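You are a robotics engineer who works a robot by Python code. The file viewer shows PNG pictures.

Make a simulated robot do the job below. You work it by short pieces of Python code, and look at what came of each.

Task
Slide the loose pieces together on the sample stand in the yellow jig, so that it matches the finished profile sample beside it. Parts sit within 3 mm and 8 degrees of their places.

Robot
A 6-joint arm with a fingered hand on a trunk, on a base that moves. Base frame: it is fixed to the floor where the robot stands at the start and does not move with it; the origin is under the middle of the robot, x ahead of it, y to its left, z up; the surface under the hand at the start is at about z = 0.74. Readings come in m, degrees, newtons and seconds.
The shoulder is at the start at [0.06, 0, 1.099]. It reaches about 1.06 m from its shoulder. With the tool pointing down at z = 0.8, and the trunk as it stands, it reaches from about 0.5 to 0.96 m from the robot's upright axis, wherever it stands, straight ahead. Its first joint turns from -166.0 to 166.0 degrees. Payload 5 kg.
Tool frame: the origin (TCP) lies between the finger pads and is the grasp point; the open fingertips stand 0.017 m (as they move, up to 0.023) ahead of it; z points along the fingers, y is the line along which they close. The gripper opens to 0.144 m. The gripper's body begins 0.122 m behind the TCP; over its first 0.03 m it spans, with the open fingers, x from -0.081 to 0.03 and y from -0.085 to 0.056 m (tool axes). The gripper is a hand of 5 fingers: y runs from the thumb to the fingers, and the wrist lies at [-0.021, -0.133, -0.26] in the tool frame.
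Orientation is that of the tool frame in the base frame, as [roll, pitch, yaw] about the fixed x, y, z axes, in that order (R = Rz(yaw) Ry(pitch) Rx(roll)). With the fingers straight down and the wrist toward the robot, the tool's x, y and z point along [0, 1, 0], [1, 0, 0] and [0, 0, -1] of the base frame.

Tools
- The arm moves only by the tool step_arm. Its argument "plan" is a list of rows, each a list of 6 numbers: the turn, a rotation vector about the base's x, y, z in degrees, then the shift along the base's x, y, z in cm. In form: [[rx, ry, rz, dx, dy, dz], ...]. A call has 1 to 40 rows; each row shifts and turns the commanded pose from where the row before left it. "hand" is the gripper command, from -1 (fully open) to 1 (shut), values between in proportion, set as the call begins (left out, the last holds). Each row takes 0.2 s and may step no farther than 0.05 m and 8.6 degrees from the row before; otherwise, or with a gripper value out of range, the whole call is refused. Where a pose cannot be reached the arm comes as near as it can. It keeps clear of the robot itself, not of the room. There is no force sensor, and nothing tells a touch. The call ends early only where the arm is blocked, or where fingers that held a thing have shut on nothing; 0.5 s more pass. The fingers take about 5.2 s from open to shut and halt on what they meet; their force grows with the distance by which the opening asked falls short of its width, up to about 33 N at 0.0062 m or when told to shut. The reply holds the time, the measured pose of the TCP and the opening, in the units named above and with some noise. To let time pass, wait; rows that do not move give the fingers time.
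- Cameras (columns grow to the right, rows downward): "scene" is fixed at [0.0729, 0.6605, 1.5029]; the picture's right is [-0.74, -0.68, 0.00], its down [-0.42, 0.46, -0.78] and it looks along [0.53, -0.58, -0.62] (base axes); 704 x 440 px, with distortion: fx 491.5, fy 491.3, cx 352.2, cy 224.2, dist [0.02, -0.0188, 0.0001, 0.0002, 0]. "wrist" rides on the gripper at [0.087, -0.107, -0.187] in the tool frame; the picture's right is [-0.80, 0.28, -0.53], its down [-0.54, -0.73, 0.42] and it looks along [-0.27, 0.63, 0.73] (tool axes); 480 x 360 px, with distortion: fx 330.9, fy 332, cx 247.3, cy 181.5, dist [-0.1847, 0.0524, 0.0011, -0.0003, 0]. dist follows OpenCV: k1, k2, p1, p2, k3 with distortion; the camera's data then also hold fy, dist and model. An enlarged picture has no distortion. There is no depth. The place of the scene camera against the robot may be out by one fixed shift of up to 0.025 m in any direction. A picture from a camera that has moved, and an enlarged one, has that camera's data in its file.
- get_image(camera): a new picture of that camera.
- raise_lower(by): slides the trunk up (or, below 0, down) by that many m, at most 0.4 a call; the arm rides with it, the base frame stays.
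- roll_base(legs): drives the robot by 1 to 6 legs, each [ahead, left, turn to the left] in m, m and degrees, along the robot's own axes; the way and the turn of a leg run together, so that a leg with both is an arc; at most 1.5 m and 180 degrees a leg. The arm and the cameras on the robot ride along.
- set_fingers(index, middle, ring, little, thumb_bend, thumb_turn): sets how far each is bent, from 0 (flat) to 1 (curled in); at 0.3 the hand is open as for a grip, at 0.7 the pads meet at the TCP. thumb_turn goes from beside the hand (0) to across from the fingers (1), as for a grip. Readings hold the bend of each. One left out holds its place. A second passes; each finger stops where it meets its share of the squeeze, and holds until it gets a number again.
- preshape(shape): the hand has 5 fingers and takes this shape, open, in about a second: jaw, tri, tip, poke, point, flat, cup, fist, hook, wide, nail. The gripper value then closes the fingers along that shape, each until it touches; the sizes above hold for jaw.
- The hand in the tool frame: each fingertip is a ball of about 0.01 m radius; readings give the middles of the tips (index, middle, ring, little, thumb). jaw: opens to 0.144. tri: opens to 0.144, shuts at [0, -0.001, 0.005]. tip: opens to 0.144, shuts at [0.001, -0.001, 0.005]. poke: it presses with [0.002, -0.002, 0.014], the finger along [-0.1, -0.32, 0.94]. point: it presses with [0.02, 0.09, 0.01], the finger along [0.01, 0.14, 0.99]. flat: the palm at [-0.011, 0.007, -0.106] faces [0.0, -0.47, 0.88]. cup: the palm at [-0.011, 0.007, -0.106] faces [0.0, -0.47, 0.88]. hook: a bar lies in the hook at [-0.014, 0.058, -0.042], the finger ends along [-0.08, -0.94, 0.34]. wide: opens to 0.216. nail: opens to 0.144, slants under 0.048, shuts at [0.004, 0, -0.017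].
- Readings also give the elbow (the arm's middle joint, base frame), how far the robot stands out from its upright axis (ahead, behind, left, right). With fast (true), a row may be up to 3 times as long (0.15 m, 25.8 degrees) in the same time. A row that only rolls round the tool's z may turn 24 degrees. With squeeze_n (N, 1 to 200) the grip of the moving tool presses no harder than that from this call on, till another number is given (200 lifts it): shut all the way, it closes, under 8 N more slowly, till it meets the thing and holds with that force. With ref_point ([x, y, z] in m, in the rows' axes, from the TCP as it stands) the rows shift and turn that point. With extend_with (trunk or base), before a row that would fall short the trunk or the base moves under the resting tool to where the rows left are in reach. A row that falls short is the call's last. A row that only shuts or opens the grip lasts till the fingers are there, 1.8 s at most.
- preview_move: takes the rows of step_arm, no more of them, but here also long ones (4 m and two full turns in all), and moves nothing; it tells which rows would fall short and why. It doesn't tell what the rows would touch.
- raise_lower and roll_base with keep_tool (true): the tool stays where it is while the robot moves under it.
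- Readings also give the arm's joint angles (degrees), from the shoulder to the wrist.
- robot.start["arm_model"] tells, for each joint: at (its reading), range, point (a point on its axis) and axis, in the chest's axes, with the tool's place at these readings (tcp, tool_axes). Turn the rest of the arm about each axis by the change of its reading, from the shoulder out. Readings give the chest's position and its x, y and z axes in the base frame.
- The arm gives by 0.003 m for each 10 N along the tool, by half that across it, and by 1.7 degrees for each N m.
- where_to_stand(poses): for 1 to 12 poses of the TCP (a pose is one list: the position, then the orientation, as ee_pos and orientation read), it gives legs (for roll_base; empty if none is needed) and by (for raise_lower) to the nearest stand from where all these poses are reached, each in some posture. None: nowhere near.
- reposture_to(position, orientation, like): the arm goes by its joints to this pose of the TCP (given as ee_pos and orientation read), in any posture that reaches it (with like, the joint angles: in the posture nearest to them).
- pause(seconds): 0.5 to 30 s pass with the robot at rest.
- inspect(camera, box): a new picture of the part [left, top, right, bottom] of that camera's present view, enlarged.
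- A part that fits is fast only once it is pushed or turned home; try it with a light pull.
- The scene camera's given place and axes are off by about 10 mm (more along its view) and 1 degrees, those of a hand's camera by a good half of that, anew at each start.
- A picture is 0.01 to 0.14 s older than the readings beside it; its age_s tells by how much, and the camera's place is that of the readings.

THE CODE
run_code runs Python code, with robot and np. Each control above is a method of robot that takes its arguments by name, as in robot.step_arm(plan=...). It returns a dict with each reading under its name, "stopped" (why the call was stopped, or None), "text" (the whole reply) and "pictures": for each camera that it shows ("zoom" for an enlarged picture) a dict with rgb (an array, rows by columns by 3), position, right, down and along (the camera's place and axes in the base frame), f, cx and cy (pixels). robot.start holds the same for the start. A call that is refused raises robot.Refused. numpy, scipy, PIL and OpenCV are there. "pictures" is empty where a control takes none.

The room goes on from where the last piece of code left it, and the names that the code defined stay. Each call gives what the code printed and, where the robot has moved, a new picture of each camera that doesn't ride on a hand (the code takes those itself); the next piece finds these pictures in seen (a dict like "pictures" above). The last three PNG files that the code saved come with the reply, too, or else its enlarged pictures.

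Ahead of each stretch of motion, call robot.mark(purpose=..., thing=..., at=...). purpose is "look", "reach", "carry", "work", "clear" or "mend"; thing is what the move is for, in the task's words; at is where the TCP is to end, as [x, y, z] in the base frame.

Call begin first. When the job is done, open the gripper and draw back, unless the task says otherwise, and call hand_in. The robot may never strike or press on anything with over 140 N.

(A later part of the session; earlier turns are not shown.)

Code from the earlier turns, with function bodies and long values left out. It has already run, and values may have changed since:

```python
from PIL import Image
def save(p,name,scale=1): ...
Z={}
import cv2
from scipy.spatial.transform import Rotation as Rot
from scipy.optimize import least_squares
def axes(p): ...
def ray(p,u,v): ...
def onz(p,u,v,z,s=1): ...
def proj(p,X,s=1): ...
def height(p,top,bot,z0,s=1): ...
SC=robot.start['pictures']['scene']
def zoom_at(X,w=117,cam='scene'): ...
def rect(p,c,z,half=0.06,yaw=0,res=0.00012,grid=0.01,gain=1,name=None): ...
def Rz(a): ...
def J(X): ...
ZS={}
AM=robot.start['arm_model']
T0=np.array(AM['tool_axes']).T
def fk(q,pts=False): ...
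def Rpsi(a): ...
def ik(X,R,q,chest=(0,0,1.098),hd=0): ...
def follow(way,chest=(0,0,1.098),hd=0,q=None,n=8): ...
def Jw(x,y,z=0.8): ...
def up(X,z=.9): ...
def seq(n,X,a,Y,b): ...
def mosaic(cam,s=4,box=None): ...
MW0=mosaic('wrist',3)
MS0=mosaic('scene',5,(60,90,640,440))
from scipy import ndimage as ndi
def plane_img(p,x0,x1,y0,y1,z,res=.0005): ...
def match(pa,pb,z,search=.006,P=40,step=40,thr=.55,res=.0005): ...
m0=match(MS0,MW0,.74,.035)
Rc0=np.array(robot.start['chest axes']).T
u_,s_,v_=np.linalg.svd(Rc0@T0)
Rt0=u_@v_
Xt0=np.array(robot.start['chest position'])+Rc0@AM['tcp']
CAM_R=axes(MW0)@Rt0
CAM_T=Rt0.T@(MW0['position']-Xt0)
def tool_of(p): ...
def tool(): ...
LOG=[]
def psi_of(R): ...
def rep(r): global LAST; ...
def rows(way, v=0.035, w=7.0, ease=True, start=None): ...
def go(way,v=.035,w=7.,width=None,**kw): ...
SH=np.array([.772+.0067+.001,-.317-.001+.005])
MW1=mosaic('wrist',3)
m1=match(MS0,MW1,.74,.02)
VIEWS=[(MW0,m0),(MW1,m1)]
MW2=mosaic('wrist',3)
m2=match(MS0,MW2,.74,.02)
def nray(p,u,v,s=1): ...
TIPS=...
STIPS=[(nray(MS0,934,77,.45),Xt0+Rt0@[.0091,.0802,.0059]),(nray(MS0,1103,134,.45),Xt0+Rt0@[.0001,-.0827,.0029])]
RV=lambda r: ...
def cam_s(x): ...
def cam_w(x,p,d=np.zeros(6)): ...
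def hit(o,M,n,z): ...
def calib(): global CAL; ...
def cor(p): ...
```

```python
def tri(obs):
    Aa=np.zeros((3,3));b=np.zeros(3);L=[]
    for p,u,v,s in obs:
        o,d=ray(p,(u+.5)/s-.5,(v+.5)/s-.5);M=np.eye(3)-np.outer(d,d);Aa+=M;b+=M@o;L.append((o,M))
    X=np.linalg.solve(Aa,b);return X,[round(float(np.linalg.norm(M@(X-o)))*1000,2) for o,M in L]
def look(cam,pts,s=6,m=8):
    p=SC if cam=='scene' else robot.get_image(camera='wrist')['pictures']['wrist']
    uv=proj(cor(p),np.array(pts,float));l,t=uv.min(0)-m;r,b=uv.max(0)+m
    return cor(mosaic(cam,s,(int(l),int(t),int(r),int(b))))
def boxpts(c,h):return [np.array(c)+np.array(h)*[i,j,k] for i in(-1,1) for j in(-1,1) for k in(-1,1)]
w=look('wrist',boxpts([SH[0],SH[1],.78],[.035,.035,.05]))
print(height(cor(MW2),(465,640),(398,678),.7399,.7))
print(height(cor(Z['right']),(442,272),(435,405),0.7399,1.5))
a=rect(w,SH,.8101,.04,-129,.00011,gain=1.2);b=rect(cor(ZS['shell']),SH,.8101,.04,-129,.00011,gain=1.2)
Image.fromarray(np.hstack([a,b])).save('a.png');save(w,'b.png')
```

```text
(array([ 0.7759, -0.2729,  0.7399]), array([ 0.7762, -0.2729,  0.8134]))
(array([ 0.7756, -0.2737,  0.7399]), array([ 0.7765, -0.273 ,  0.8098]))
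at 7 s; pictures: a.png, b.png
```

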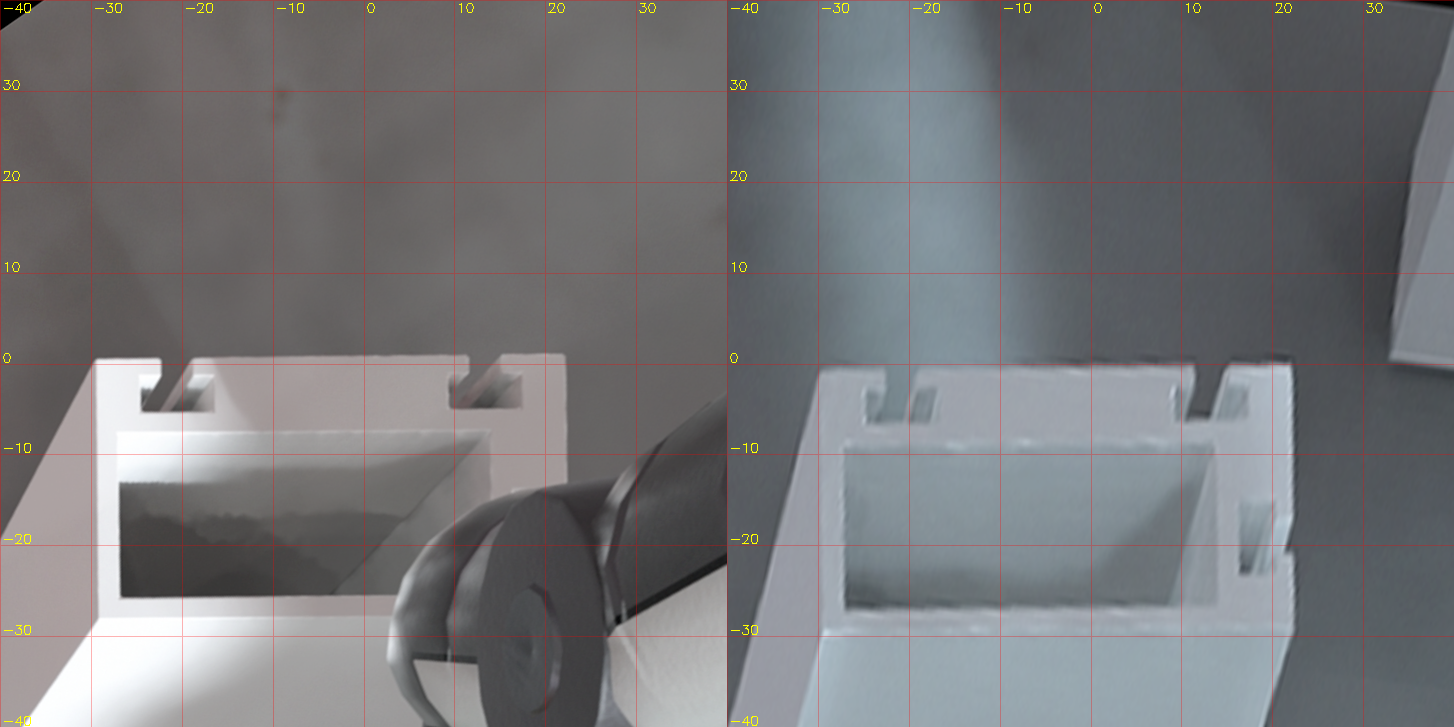

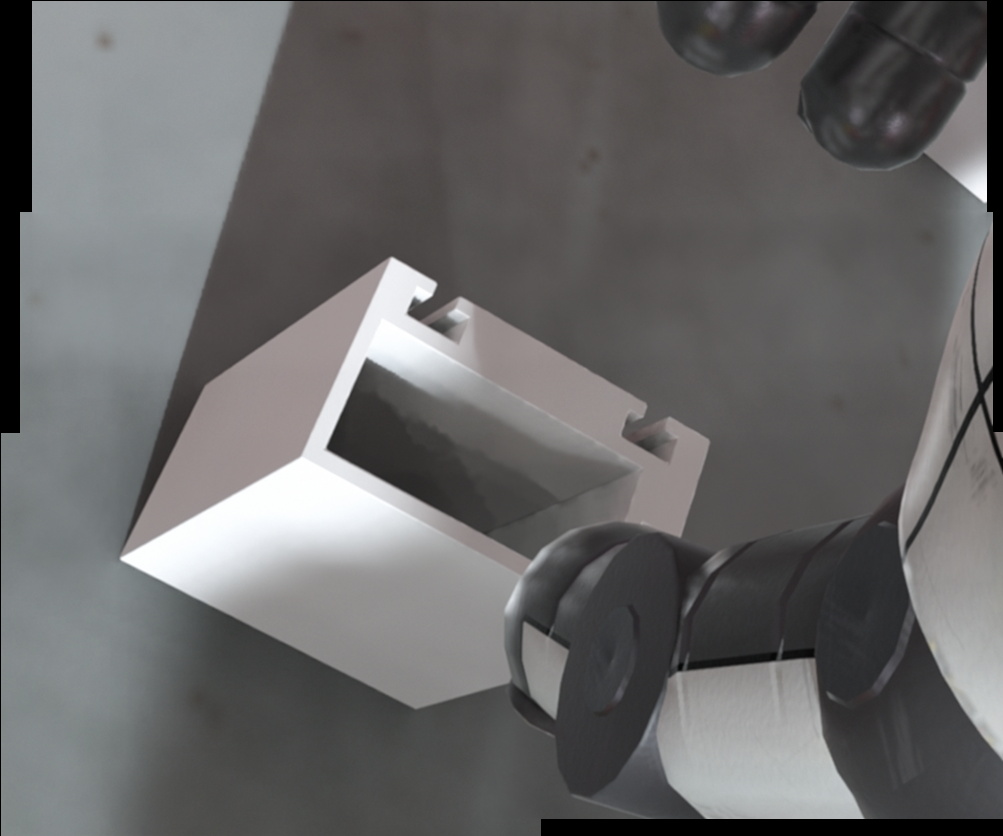

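```python
SHc=np.r_[SH,0]+Rz(-129)@[-.0036,-.0138,0];print(SHc)
robot.mark(purpose='reach',thing='white inner shell',at=[SHc[0],SHc[1],.802])
go([([SHc[0],SHc[1],.83],Rpsi(-38.6)),([SHc[0],SHc[1],.802],None)],v=.015,width=.046)
def grip(n=12,k=1):return rep(robot.step_arm(plan=[[0]*6]*k,hand=1,squeeze_n=n))
w=look('wrist',boxpts([SHc[0],SHc[1],.78],[.04,.04,.05]));save(w,'a.png')
s=look('scene',boxpts([SHc[0],SHc[1],.79],[.04,.04,.05]));save(s,'b.png',1.5)
```

```text
[ 0.7712 -0.3015  0.    ]
t 8.8 stop None ee [0.7713, -0.2997, 0.7988] [-179.5, -0.3, 51.3] cam-tcp [ 0.7706 -0.3009  0.8002] psi -38.88 z [-0.0048  0.0102 -0.9999] w 0.0455 
 bend [0.57, 0.57, 0.95, 0.96, 0.56, 1.0] tips [[12.5, 32.7, 6.0], [-11.4, 32.2, 6.3], [-34.5, -9.4, -78.2], [-52.0, -10.2, -87.8], [0.4, -34.3, 4.3]] q [19.6, 31.6, 0.0, 92.3, -35.3, 27.4, 35.2]
at 9 s; pictures: scene, a.png, b.png
```

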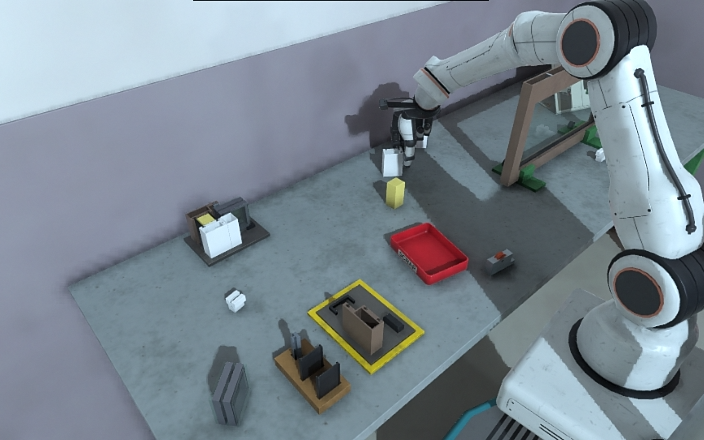

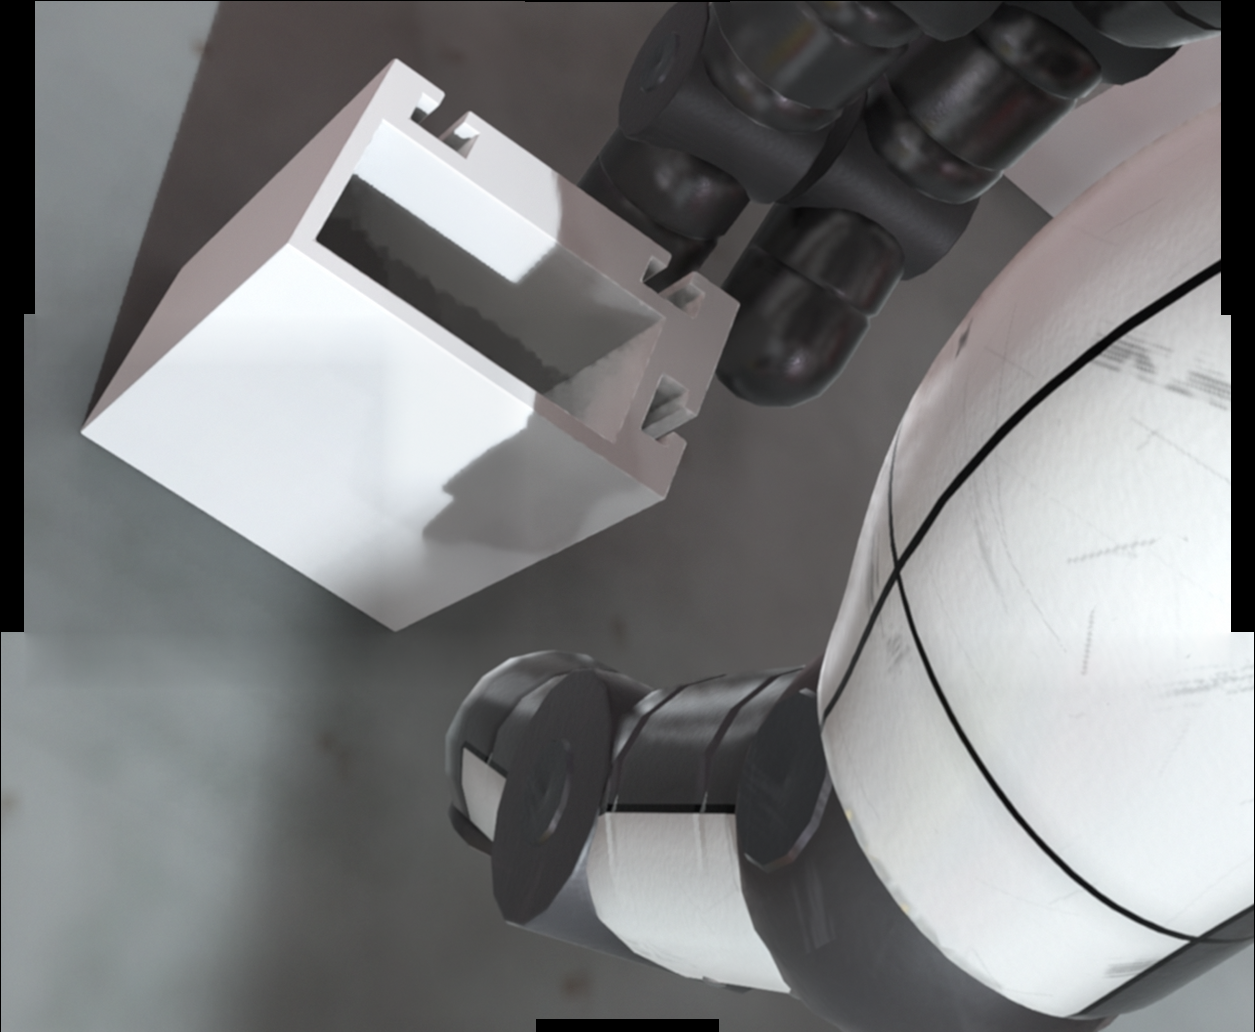

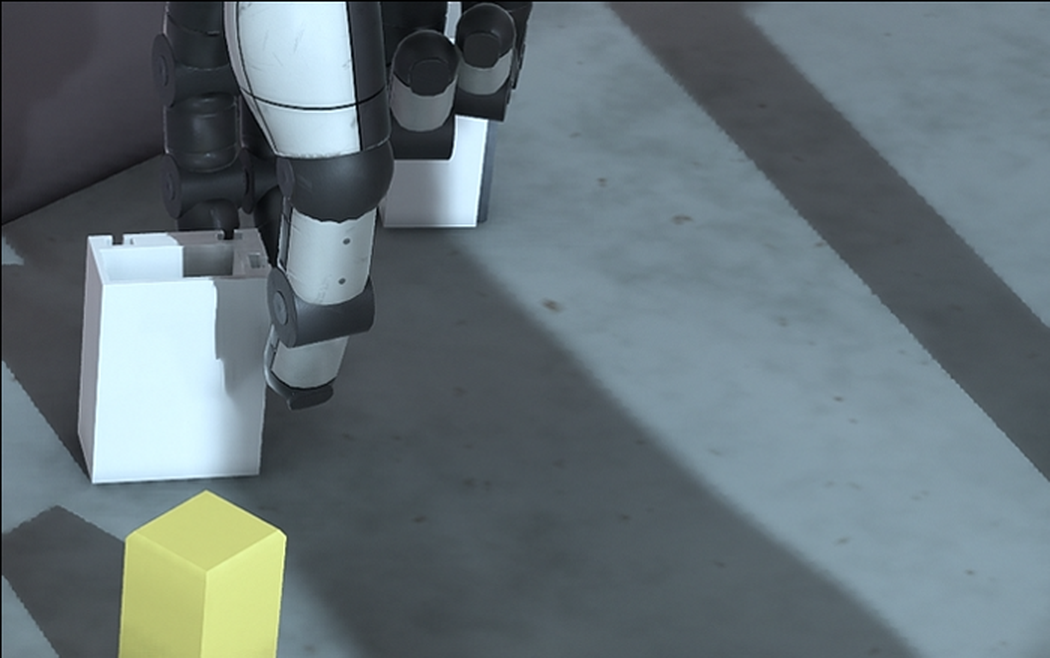

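```python
a=rect(w,SHc,.8098,.06,-129,.00016,gain=1.0);b=rect(s,SHc,.8098,.06,-129,.00016,gain=1.0)
Image.fromarray(np.hstack([a,b])).save('a.png')
for q in [(82,432),(395,630),(183,268)]:print(Rz(129)@(onz(w,*q,.7399)-SHc)*1000)
for q in [(93,483),(259,474),(79,440)]:print(Rz(129)@(onz(s,*q,.7399,1.5)-SHc)*1000)
print(height(w,(289,243),(82,432),.7399),height(w,(664,497),(395,630),.7399))
d=np.abs(seen['scene']['rgb'].astype(int)-SC['rgb']).astype(np.uint8);Image.fromarray(d).resize((1408,880)).save('b.png')
```

```text
[-54.5861  -5.9027 739.9   ]
[ -3.4491  -8.459  739.9   ]
[-53.3571  22.5781 739.9   ]
[-54.0449  -6.3808 739.9   ]
[ -2.5729  -8.6902 739.9   ]
[-53.5174  17.8956 739.9   ]
(array([ 0.801 , -0.2554,  0.7399]), array([ 0.8011, -0.2553,  0.81  ])) (array([ 0.7668, -0.2935,  0.7399]), array([ 0.7669, -0.2935,  0.8099]))
at 9 s; pictures: a.png, b.png
```

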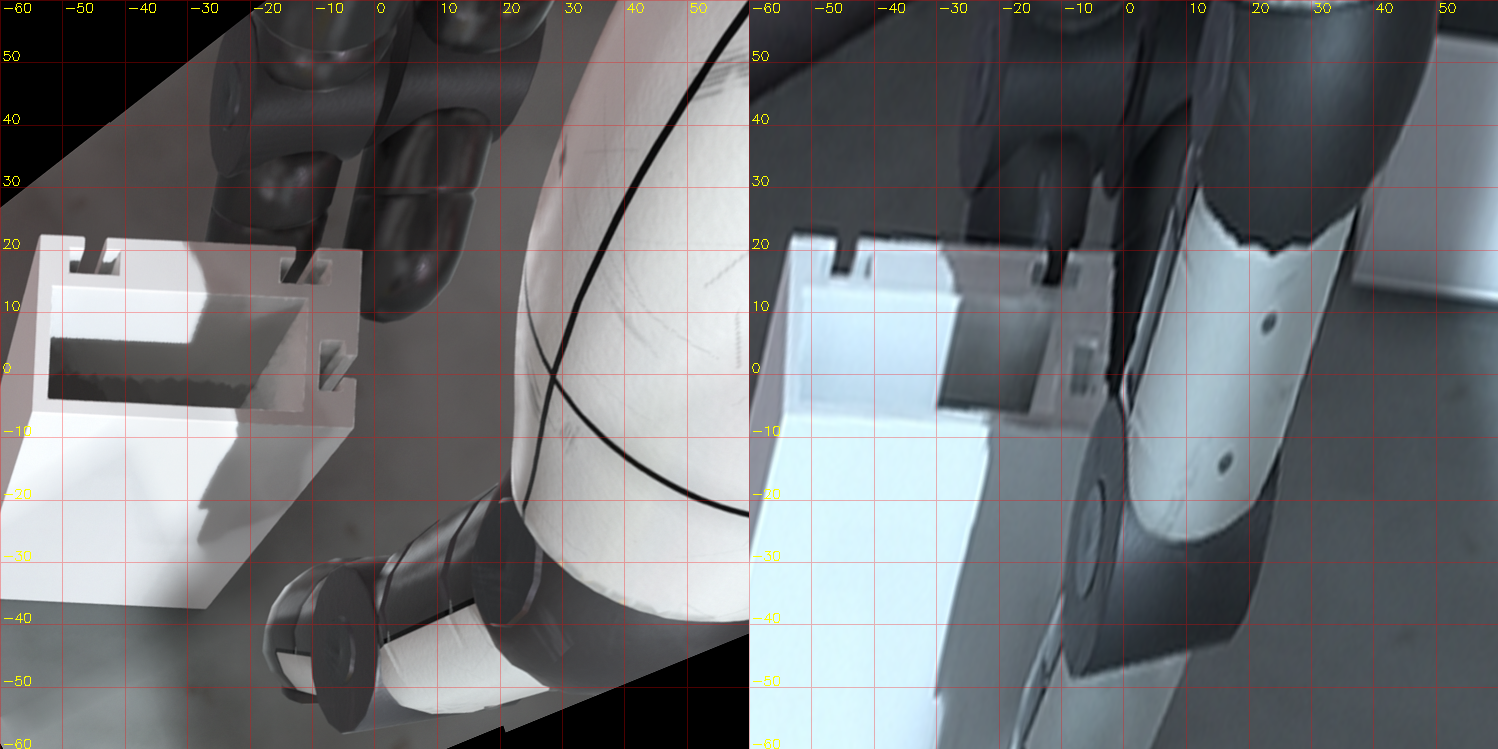

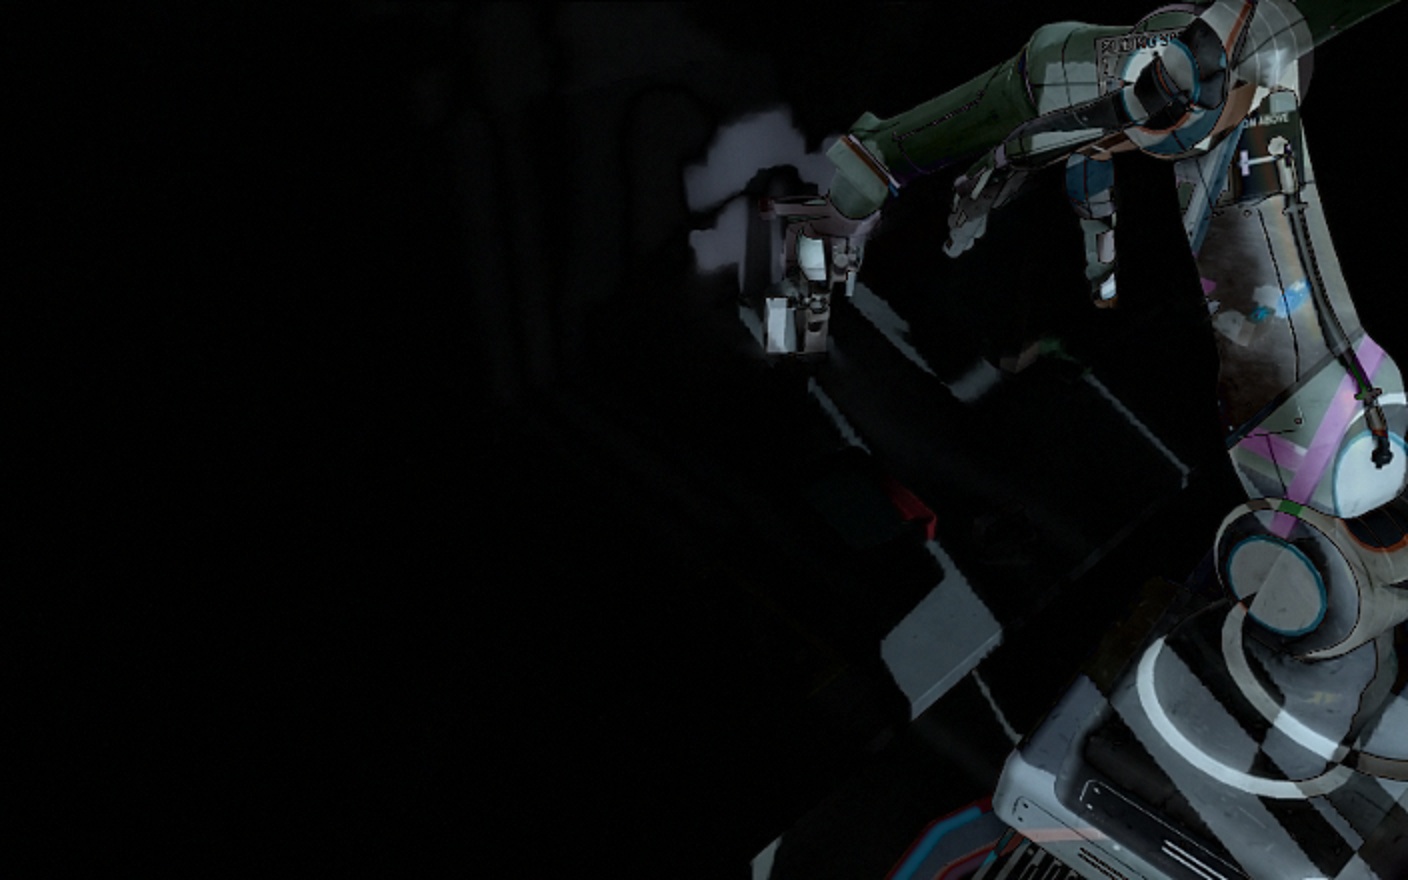

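```python
SHc=SHc+Rz(-129)@[-.0283,.007,0];print(SHc)
robot.mark(purpose='mend',thing='white inner shell',at=[SHc[0],SHc[1],.802])
go([([SHc[0],SHc[1],.802],Rpsi(-41.7))],v=.012)
w=look('wrist',boxpts([SHc[0],SHc[1],.78],[.04,.04,.05]))
rect(w,SHc,.8098,.05,-131.7,.00014,name='a.png');
```

```text
[ 0.7945 -0.2839  0.    ]
t 10.2 stop None ee [0.7954, -0.283, 0.8021] [179.6, 0.0, 48.7] cam-tcp [ 0.7949 -0.2847  0.8029] psi -41.32 z [ 0.0077 -0.0042 -1.    ] w 0.0455 
 bend [0.57, 0.57, 0.95, 0.96, 0.56, 1.0] tips [[12.5, 32.7, 6.0], [-11.4, 32.2, 6.3], [-34.5, -9.4, -78.2], [-52.0, -10.2, -87.8], [0.4, -34.3, 4.3]] q [16.6, 34.0, 0.0, 88.5, -42.0, 31.0, 43.4]
at 10 s; pictures: scene, a.png
```

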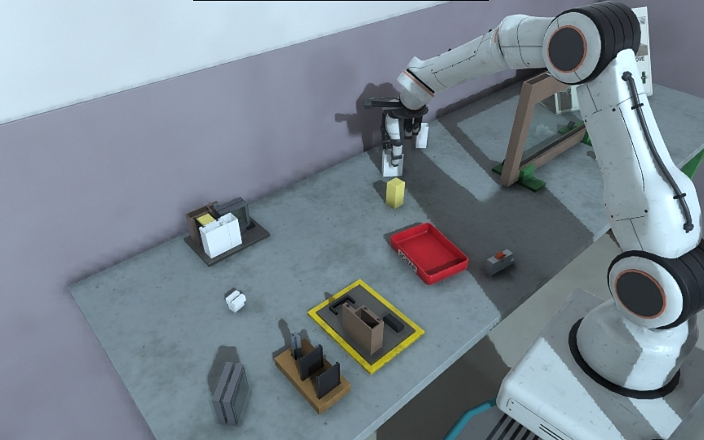

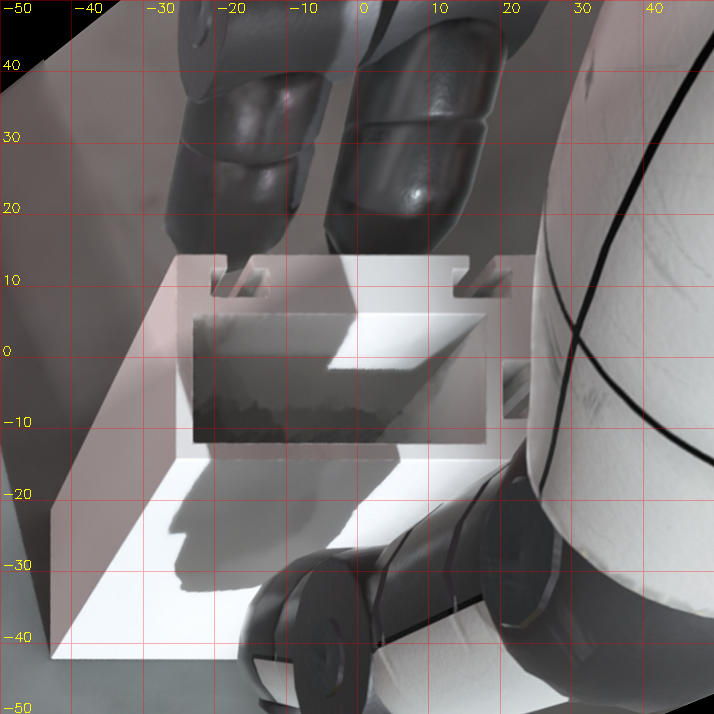

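```python
robot.mark(purpose='reach',thing='white inner shell',at=[SHc[0],SHc[1],.802])
grip(12)
MW3=mosaic('wrist',3);VIEWS.append((MW3,match(MS0,MW3,.74,.02)));calib()
w=look('wrist',boxpts([SHc[0],SHc[1],.78],[.04,.04,.05]));save(w,'b.png')
print(height(cor(Z['sample']),(252,391),(254,404),CAL[12]))
ZP=CAL[12]+.008;ZT=ZP+.07
p=cor(Z['jig2']);A=onz(p,776,692,ZT,2);B=onz(p,292,268,ZT,2);yj=np.degrees(np.arctan2(*(B-A)[[1,0]]));print(A,yj)
for q in [(1197,738),(957,537),(1301,663)]:print('bar',J(onz(p,*q,ZP,2)))
for q in [(188,447),(213,430),(72,343),(473,260),(498,243),(382,184)]:print('U',J(onz(p,*q,ZP,2)))
rect(p,A+Rz(yj)@[.04,-.02,0],ZT,.05,yj,.0001,name='a.png');
```

```text
t 11.9 stop None ee [0.7951, -0.283, 0.802] [179.6, 0.0, 48.8] cam-tcp [ 0.7947 -0.2846  0.8028] psi -41.27 z [ 0.0085 -0.004  -1.    ] w 0.0274 
 bend [0.65, 0.65, 0.98, 0.99, 0.61, 1.0] tips [[11.8, 18.7, 5.1], [-11.6, 20.6, 4.6], [-34.9, -9.9, -84.7], [-50.9, -10.1, -93.6], [0.1, -25.9, 4.0]] q [16.6, 33.9, 0.0, 88.6, -42.0, 30.8, 43.4]
matches 49 inliers 44 rms mm 0.27 mean shift [-6.155   7.8622]
scene [ 31.1104 -14.761  -15.0908  10.296   -9.5238   0.8578] [2.3035 2.3734 1.655  0.304  1.5292 1.161 ] 
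wrist [ 3.3019 -7.2059 -4.4471  3.4292  4.1084 -1.6988] [0.6688 0.9028 1.0315 1.7281 1.5128 1.6446] 
table 0.7396152162134068 0.0008605897766611549
[[ 0.46 -0.19  0.67  0.18 -2.36 -0.96]
 [-0.22 -0.15 -0.33 -0.33  1.65  0.03]
 [-0.1   0.17 -0.14  0.15 -0.18  0.28]
 [-0.12  0.09  0.12 -0.04  0.09  0.15]]
tips [-0.2  0.3 -0.2 -0.9  3.5 -0.2 -1.2 -0.2 -0.8 -1.8 -0.1  0.7  1.5  0.7  0.1 -2.4] rms 0.5138892367969543
(array([0.8525, 0.2785, 0.7396]), array([0.8523, 0.278 , 0.7478]))
[0.4395 0.2198 0.8176] -6.3219898591773624
bar [  3.0747 -72.2691 -70.    ]
bar [ 42.4326 -72.1178 -70.    ]
bar [  2.7711 -89.1348 -70.    ]
U [112.4321 -12.7197 -70.    ]
U [112.4852 -16.6496 -70.    ]
U [134.0551 -12.6059 -70.    ]
U [112.2289 -57.8193 -70.    ]
U [112.2828 -61.9443 -70.    ]
U [128.8621 -57.5955 -70.    ]
at 12 s; pictures: scene, b.png, a.png
```

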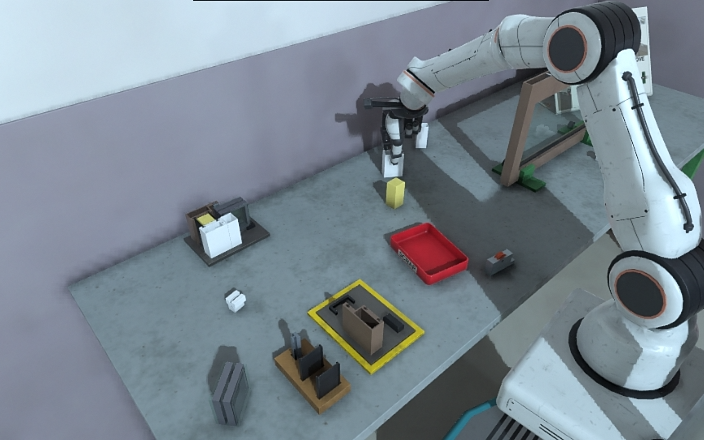

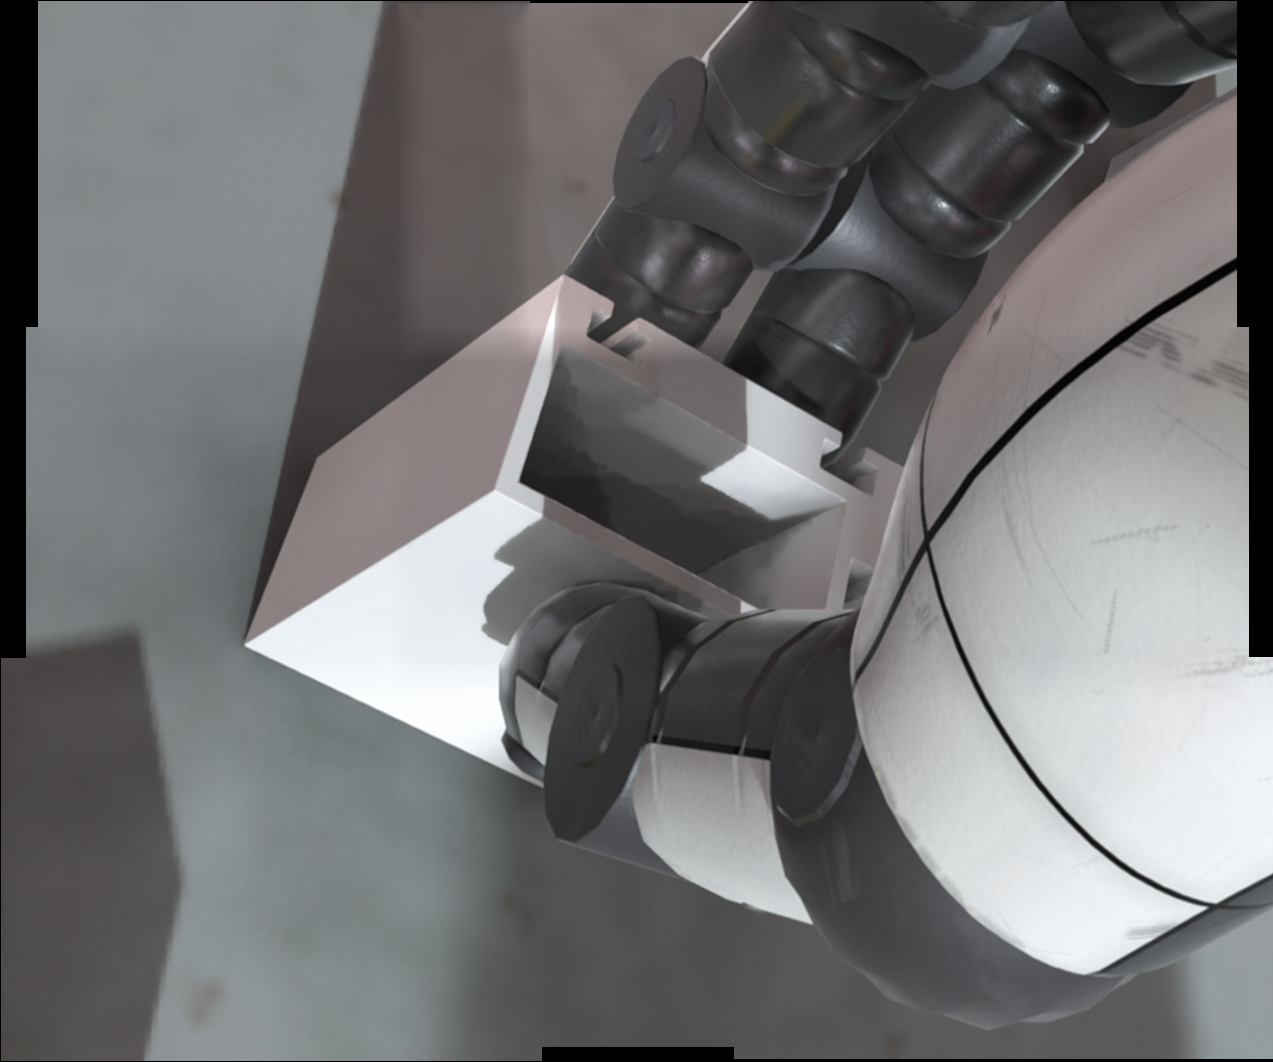

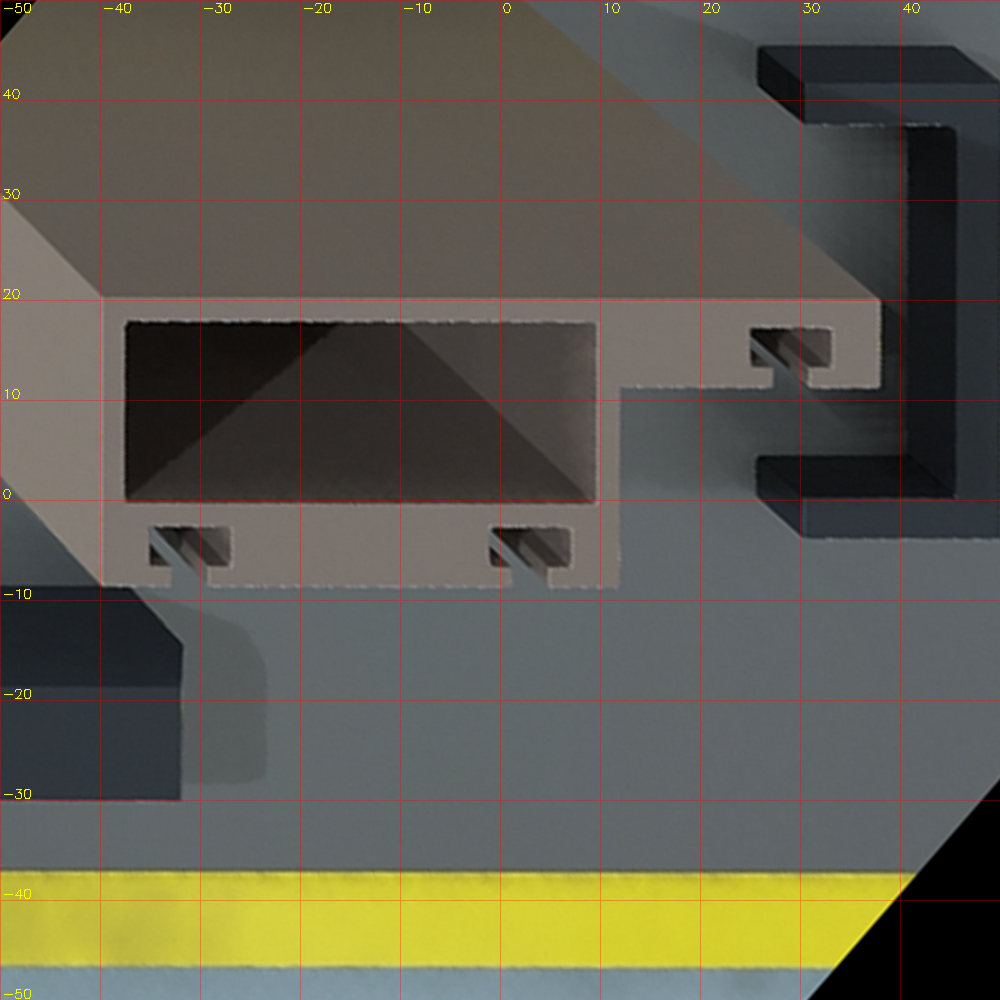

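```python
def tslot(c,t,n):
    c,t,n=map(np.array,(c,t,n));return [c+t*a+n*b for a,b in [(-1.9,0),(-1.9,2),(-4.1,2),(-4.1,6),(4.1,6),(4.1,2),(1.9,2),(1.9,0)]]
def box2(x0,y0,x1,y1):return [(x0,y0),(x1,y0),(x1,y1),(x0,y1)]
class Model:
    def __init__(s,outer,holes=(),h=70,z0=0,edges=None):
        s.outer=np.array(outer,float);s.holes=[np.array(a,float) for a in holes];s.h=h;s.z0=z0
        s.lo=s.outer.min(0)-2;n=((s.outer.max(0)+2-s.lo)*10).astype(int);m=np.zeros((n[1],n[0]),np.uint8)
        cv2.fillPoly(m,[np.round((s.outer-s.lo)*10).astype(np.int32)],1)
        for a in s.holes:cv2.fillPoly(m,[np.round((a-s.lo)*10).astype(np.int32)],0)
        s.m=ndi.binary_erosion(m,iterations=2)
        E=[]
        for P in [s.outer]+s.holes:
            for a,b in zip(P,np.roll(P,-1,0)):E+=[([*a,h],[*b,h]),([*a,z0],[*b,z0]),([*a,z0],[*a,h])]
        s.set(E if edges is None else edges)
    def set(s,E):
        s.E=np.array(E,float);P=[];D=[]
        for a,b in s.E:
            L=np.linalg.norm(b-a);n=max(1,int(L/1.2))
            for t in (np.arange(n)+.5)/n:P.append(a+(b-a)*t);D.append((b-a)/L)
        s.P=np.array(P)/1000;s.D=np.array(D)
    def hides(s,pose,X,o):
        t,R=pose;P=(X-t)@R*1000;d=(o-X)@R;d/=np.linalg.norm(d,axis=1)[:,None];hid=np.zeros(len(P),bool)
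        for k in np.r_[np.arange(.6,10,.4),np.arange(10,170,1.)]:
            Q=P+d*k;i=np.round((Q[:,:2]-s.lo)*10).astype(int)
            ok=(Q[:,2]>s.z0+.1)&(Q[:,2]<s.h-.1)&(i>=0).all(1)&(i[:,0]<s.m.shape[1])&(i[:,1]<s.m.shape[0])
            hid[ok]|=s.m[i[ok,1],i[ok,0]]
        return hid
Wd,Dp=51.6,28.7
BROWN=Model([(0,0),(0,-Dp)]+tslot((8.7,-Dp),(1,0),(0,1))+tslot((42.8,-Dp),(1,0),(0,1))+[(Wd,-Dp),(Wd,-8.9)]+tslot((68.7,-8.9),(1,0),(0,1))+[(77.6,-8.9),(77.6,0)],[box2(2.3,-20.4,49.3,-2.3)])
WHITE=Model([(0,0),(0,-Dp),(Wd,-Dp)]+tslot((Wd,-18.7),(0,1),(-1,0))+[(Wd,0)]+tslot((42.8,0),(-1,0),(0,-1))+tslot((8.7,0),(-1,0),(0,-1)),[box2(2.3,-26.4,43.3,-8.3)])
def hand_hides(X,o,H):
    if H is None:return np.zeros(len(X),bool)
    d=o-X;d/=np.linalg.norm(d,axis=1)[:,None];hid=np.zeros(len(X),bool)
    for c,r in H:
        t=((c-X)*d).sum(1);hid|=(t>0)&(np.linalg.norm(X+d*t[:,None]-c,axis=1)<r)
    return hid
def hand_balls():
    X,R=tool();T=np.array(LAST['fingertips']);H=[]
    for i in range(4):
        if T[i,2]>-.03:H+=[(X+R@(T[i]+k*np.array([0,.3,-.95])),.0105+(k>.015)*.003) for k in np.arange(0,.08,.006)]
    H+=[(X+R@(T[4]+k*np.array([0,-.35,-.93])),.0115+(k>.015)*.006+(k>.06)*.008) for k in np.arange(0,.12,.006)];return H
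def visible(p,M,pose,occ,H):
    X=pose[0]+M.P@pose[1].T;o=np.array(p['position']);v=~M.hides(pose,X,o)&~hand_hides(X,o,H)
    for m,q in occ:v&=~m.hides(q,X,o)
    return v
def find_edges(p,M,pose,vis,rng,thr=.02):
    if 'g' not in p:p['g']=cv2.GaussianBlur(np.log(p['rgb'].astype(np.float32)+25),(0,0),.9);p['ok']=ndi.binary_erosion(p['rgb'].max(2)>0,iterations=4)
    X=pose[0]+M.P@pose[1].T;uv=proj(p,X);t=proj(p,X+M.D@pose[1].T*.001)-uv;t/=np.linalg.norm(t,axis=1)[:,None]+1e-9;n=np.c_[-t[:,1],t[:,0]]
    sc=p['f']/((X-p['position'])@axes(p)[2]).mean()/1000;K=max(2.,rng*sc);ks=np.arange(-K-1,K+1.01,.5)
    S=(uv[:,None]+n[:,None]*ks[None,:,None]).astype(np.float32)
    pr=sum(cv2.remap(p['g'],S[...,0]+np.float32(a)*t[:,:1].astype(np.float32),S[...,1]+np.float32(a)*t[:,1:].astype(np.float32),cv2.INTER_LINEAR) for a in(-1.5,0,1.5))/3
    ok=cv2.remap(p['ok'].astype(np.uint8),S[...,0],S[...,1],cv2.INTER_NEAREST).all(1)
    g=np.linalg.norm(pr[:,2:]-pr[:,:-2],axis=2);kk=ks[1:-1]
    pk=np.zeros_like(g,bool);pk[:,1:-1]=(g[:,1:-1]>g[:,:-2])&(g[:,1:-1]>=g[:,2:])&(g[:,1:-1]>thr)
    j=(np.sqrt(g)*pk*np.exp(-(kk/K)**2)).argmax(1);i=np.arange(len(j));good=vis&ok&pk[i,j];j=j.clip(1,g.shape[1]-2)
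    dj=.5*(g[i,j-1]-g[i,j+1])/(g[i,j-1]-2*g[i,j]+g[i,j+1]-1e-9)
    return np.where(good)[0],(uv+n*(kk[j]+dj*.5)[:,None])[good],n[good],sc
def fit(M,pose,views,occ=(),H=None,rngs=(3,2,1.2,.8,.6,.5),sig=(.01,.01,.01,.2,.2,.2),quiet=False):
    c=M.P.mean(0);t0,R0=pose;x=np.zeros(6)
    def P(x):R=RV(x[3:])@R0;return t0+R0@c+x[:3]-R@c,R
    for rg in rngs:
        ob=[find_edges(p,M,P(x),visible(p,M,P(x),occ,H),rg) for p in views]
        def f(x):
            t,R=P(x);return np.concatenate([((proj(p,t+M.P[i]@R.T)-q)*n).sum(1) for p,(i,q,n,sc) in zip(views,ob) if len(i)]+[np.tile(x/np.array(sig),9)/3])
        s=least_squares(f,x,x_scale=[.001]*3+[.02]*3,loss='cauchy',f_scale=max(.8,rg*1.2));x=s.x
    if not quiet:print('fit n',[len(o[0]) for o in ob],'med px %.2f'%np.median(np.abs(s.fun[:-54])),'inl %.2f'%(np.abs(s.fun[:-54])<1.2).mean())
    return P(x)
def overlay(views,items,H=None,name='a.png',hgt=900,crop=None):
    ims=[]
    for p in views:
        uv=proj(p,crop if crop is not None else np.vstack([q[0]+m.P@q[1].T for m,q in items]));l,t=np.maximum(uv.min(0)-25,0).astype(int);r,b=(uv.max(0)+25).astype(int)
        im=p['rgb'][t:b,l:r];k=min(hgt/im.shape[0],1000/im.shape[1]);im=cv2.resize((255*(im/255.)**.75).astype(np.uint8),None,fx=k,fy=k,interpolation=cv2.INTER_CUBIC)
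        for j,(m,q) in enumerate(items):
            v=visible(p,m,q,[a for i,a in enumerate(items) if i!=j],H)
            for u in (proj(p,q[0]+m.P[v]@q[1].T)-[l,t]+.5)*k-.5 if v.any() else []:cv2.circle(im,(int(u[0]*16),int(u[1]*16)),20,[(255,0,0),(0,255,0),(0,200,255),(255,0,255)][j%4],-1,cv2.LINE_AA,4)
        ims.append(np.pad(im,((0,max(0,hgt+2-im.shape[0])),(0,4),(0,0))))
    Image.fromarray(np.hstack(ims)).save(name)
H=hand_balls();w=cor(w['raw']);s=look('scene',boxpts([SHc[0],SHc[1],.79],[.04,.04,.05]))
R_=Rz(-131.7+3.5);pw=(SHc+[0,0,CAL[12]]+R_@[-.0258,.0143-.003,0],R_)
pw=fit(WHITE,pw,[w,s],H=H);overlay([w,s],[(WHITE,pw)],H)
def inhand(pose):
    X,R=tool();return R.T@(pose[0]-X),R.T@pose[1]
G=inhand(pw);print(pw[0],Rot.from_matrix(pw[1]).as_euler('xyz',True),G)
PB=fit(BROWN,(np.r_[A[:2],ZP],Rz(yj)),[cor(MS0)],sig=(.01,.01,1e-5,1e-4,1e-4,.1),rngs=(1.2,.8,.6));print(PB[0],Rot.from_matrix(PB[1]).as_euler('xyz',True));overlay([cor(MS0)],[(BROWN,PB)],name='b.png')
```

```text
fit n [362, 348] med px 0.33 inl 0.92
[ 0.8186 -0.2702  0.7395] [  -1.1209    0.1538 -128.1997] (array([0.0264, 0.0079, 0.0634]), array([[-0.9986,  0.0535,  0.0009],
       [ 0.0535,  0.9982,  0.0287],
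       [ 0.0006,  0.0288, -0.9996]]))
fit n [640] med px 0.26 inl 0.99
[0.4398 0.22   0.7476] [ 0.0001  0.0005 -6.4012]
at 12 s; pictures: a.png, b.png
```

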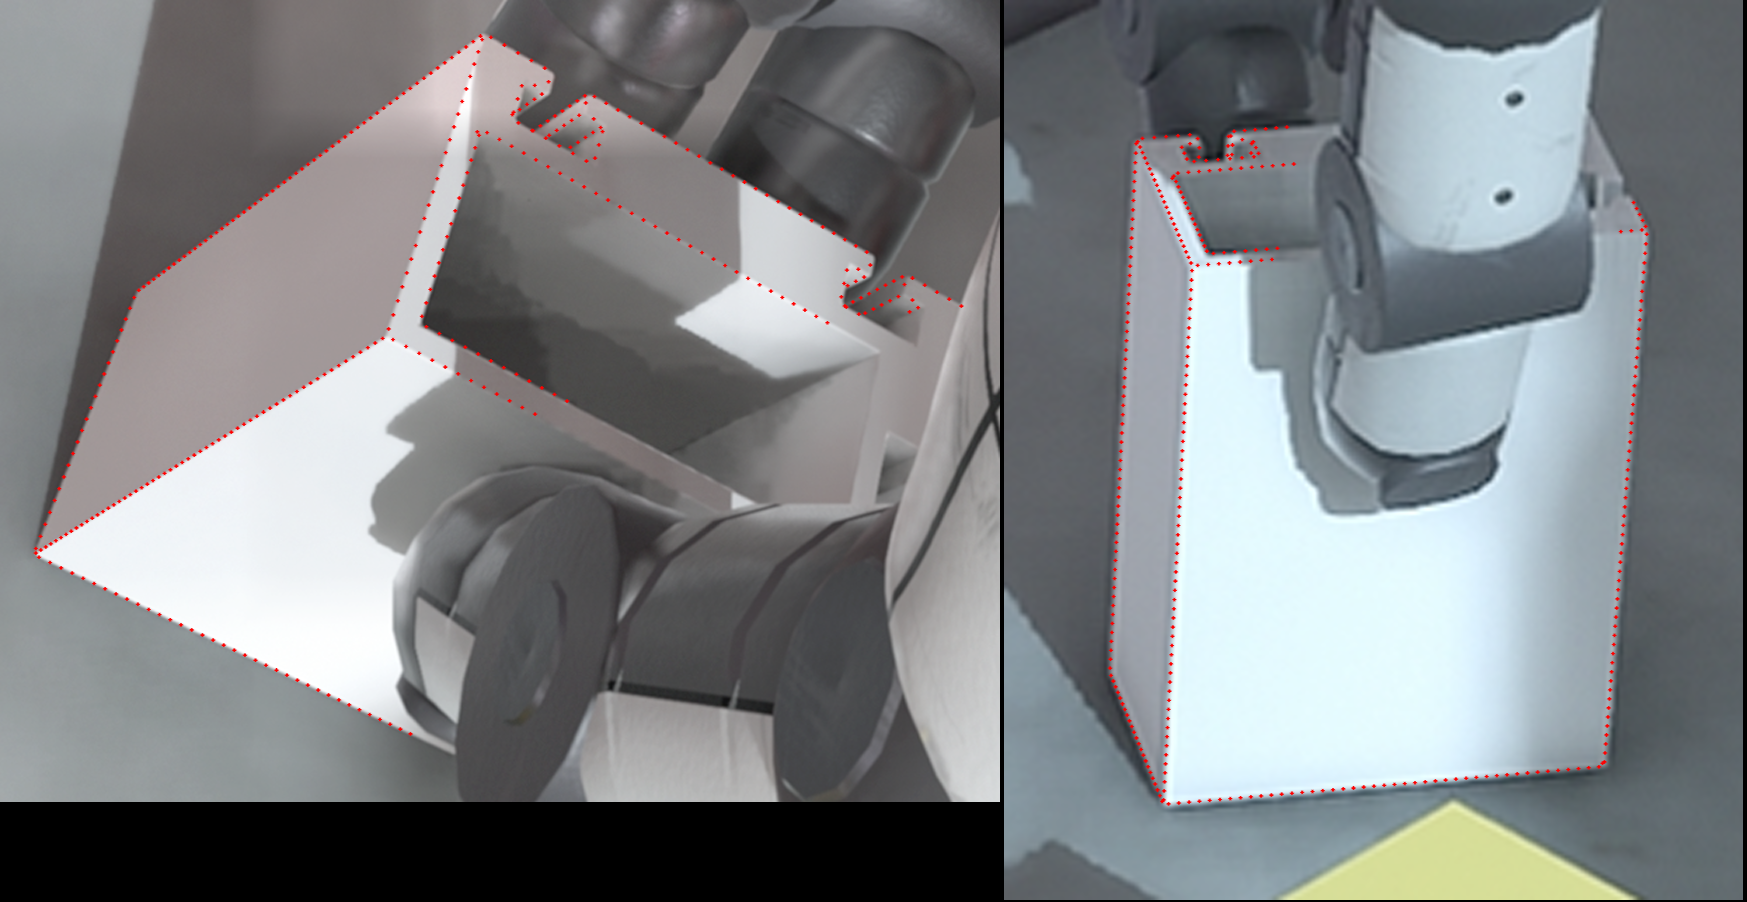

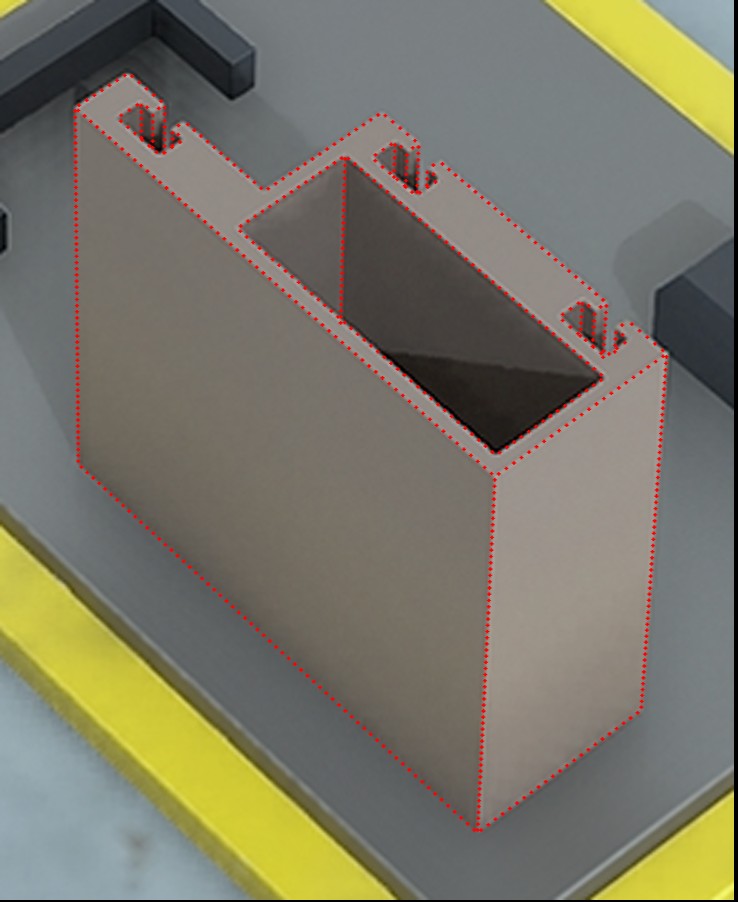

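```python
CMD=tool()
def go(way,v=.035,w=7.,width=None,**kw):
    global CMD
    pl=rows(way,v,w,start=CMD);assert len(pl)<=40,len(pl)
    pv=robot.preview_move(plan=pl)['text']
    assert pv.startswith('every row is in reach'),pv
    if width is not None:kw['hand']=float(1-width/.072)
    r=robot.step_arm(plan=pl,**kw);R=CMD[1]
    for X,Rn in way:R=R if Rn is None else Rn
    CMD=(np.array(way[-1][0],float),R);rep(r);X,R=tool()
    print(' err mm',(X-CMD[0])*1000,'deg',np.degrees(Rot.from_matrix(R@CMD[1].T).as_rotvec()))
    if r['stopped']:print(r['text']);CMD=tool()
    return r
def home(x,y,z=0,yaw=0):return PB[0]+PB[1]@np.array([x,y,z])/1000,PB[1]@Rz(yaw)
def tcp_for(pose,G):
    R=pose[1]@G[1].T;return pose[0]-R@G[0],R
def held(G):
    X,R=tool();return X+R@G[0],R@G[1]
def inJ(pose,pt=(0,0,0)):return PB[1].T@(pose[0]+pose[1]@np.array(pt)/1000-PB[0])*1000
def angJ(pose):return np.degrees(Rot.from_matrix(PB[1].T@pose[1]).as_rotvec())
Xh,Rh=tcp_for(home(0,-63.6,27),G);X0,R0=CMD
robot.mark(purpose='carry',thing='white inner shell',at=list(tcp_for(home(0,-63.6,0),G)[0]))
go([(up(X0,.895),None),(up(Xh,.885),Rh),(Xh,None)])
MW4=mosaic('wrist',3);VIEWS.append((MW4,match(MS0,MW4,.74,.02)));calib();save(MW4,'b.png',.6)
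```

```text
t 17.2 stop None ee [0.4577, 0.1456, 0.8371] [178.8, 0.2, 170.3] cam-tcp [0.4558 0.1443 0.8369] psi 80.30 z [ 0.0065  0.0179 -0.9998] w 0.0263 
 bend [0.65, 0.65, 1.0, 1.0, 0.61, 1.0] tips [[13.0, 19.0, 4.3], [-11.6, 20.6, 4.6], [-34.1, -5.0, -92.9], [-52.9, -7.0, -100.0], [1.1, -26.0, 4.3]] q [-7.3, -4.0, 0.0, 134.9, 35.9, 57.4, -123.2]
 err mm [-1.4551  1.3779 -0.8699] deg [-0.6082 -0.1517 -0.2394]
matches 72 inliers 71 rms mm 0.22 mean shift [ 7.2936 -0.8163]
scene [ 28.9141 -18.7144 -16.7125  10.1553  -7.0553   2.6225] [1.3612 1.2364 0.9264 0.2883 1.1587 0.9024] 
wrist [ 2.1787 -7.4852 -3.414   0.2619  4.0187 -0.1791] [0.3645 0.4583 0.6565 1.1782 1.0311 1.208 ] 
table 0.7392130996736271 0.0007912755462119626
[[ 0.3  -0.89  0.34  0.06 -0.42 -0.9 ]
 [-0.3  -0.69 -0.44 -0.44  3.69  0.04]
 [-0.11  0.48 -0.29  0.38 -0.16  0.32]
 [-0.14  0.32  0.04  0.17  0.07  0.18]
 [ 0.24  0.1   0.51  2.05 -0.28 -0.18]]
tips [-0.6 -0.3 -0.5 -1.3  2.8 -0.4 -1.5 -0.7 -1.1 -2.2 -0.3  0.4  0.9  0.4 -0.2 -2.4] rms 0.5187020527288363
at 17 s; pictures: scene, b.png
```

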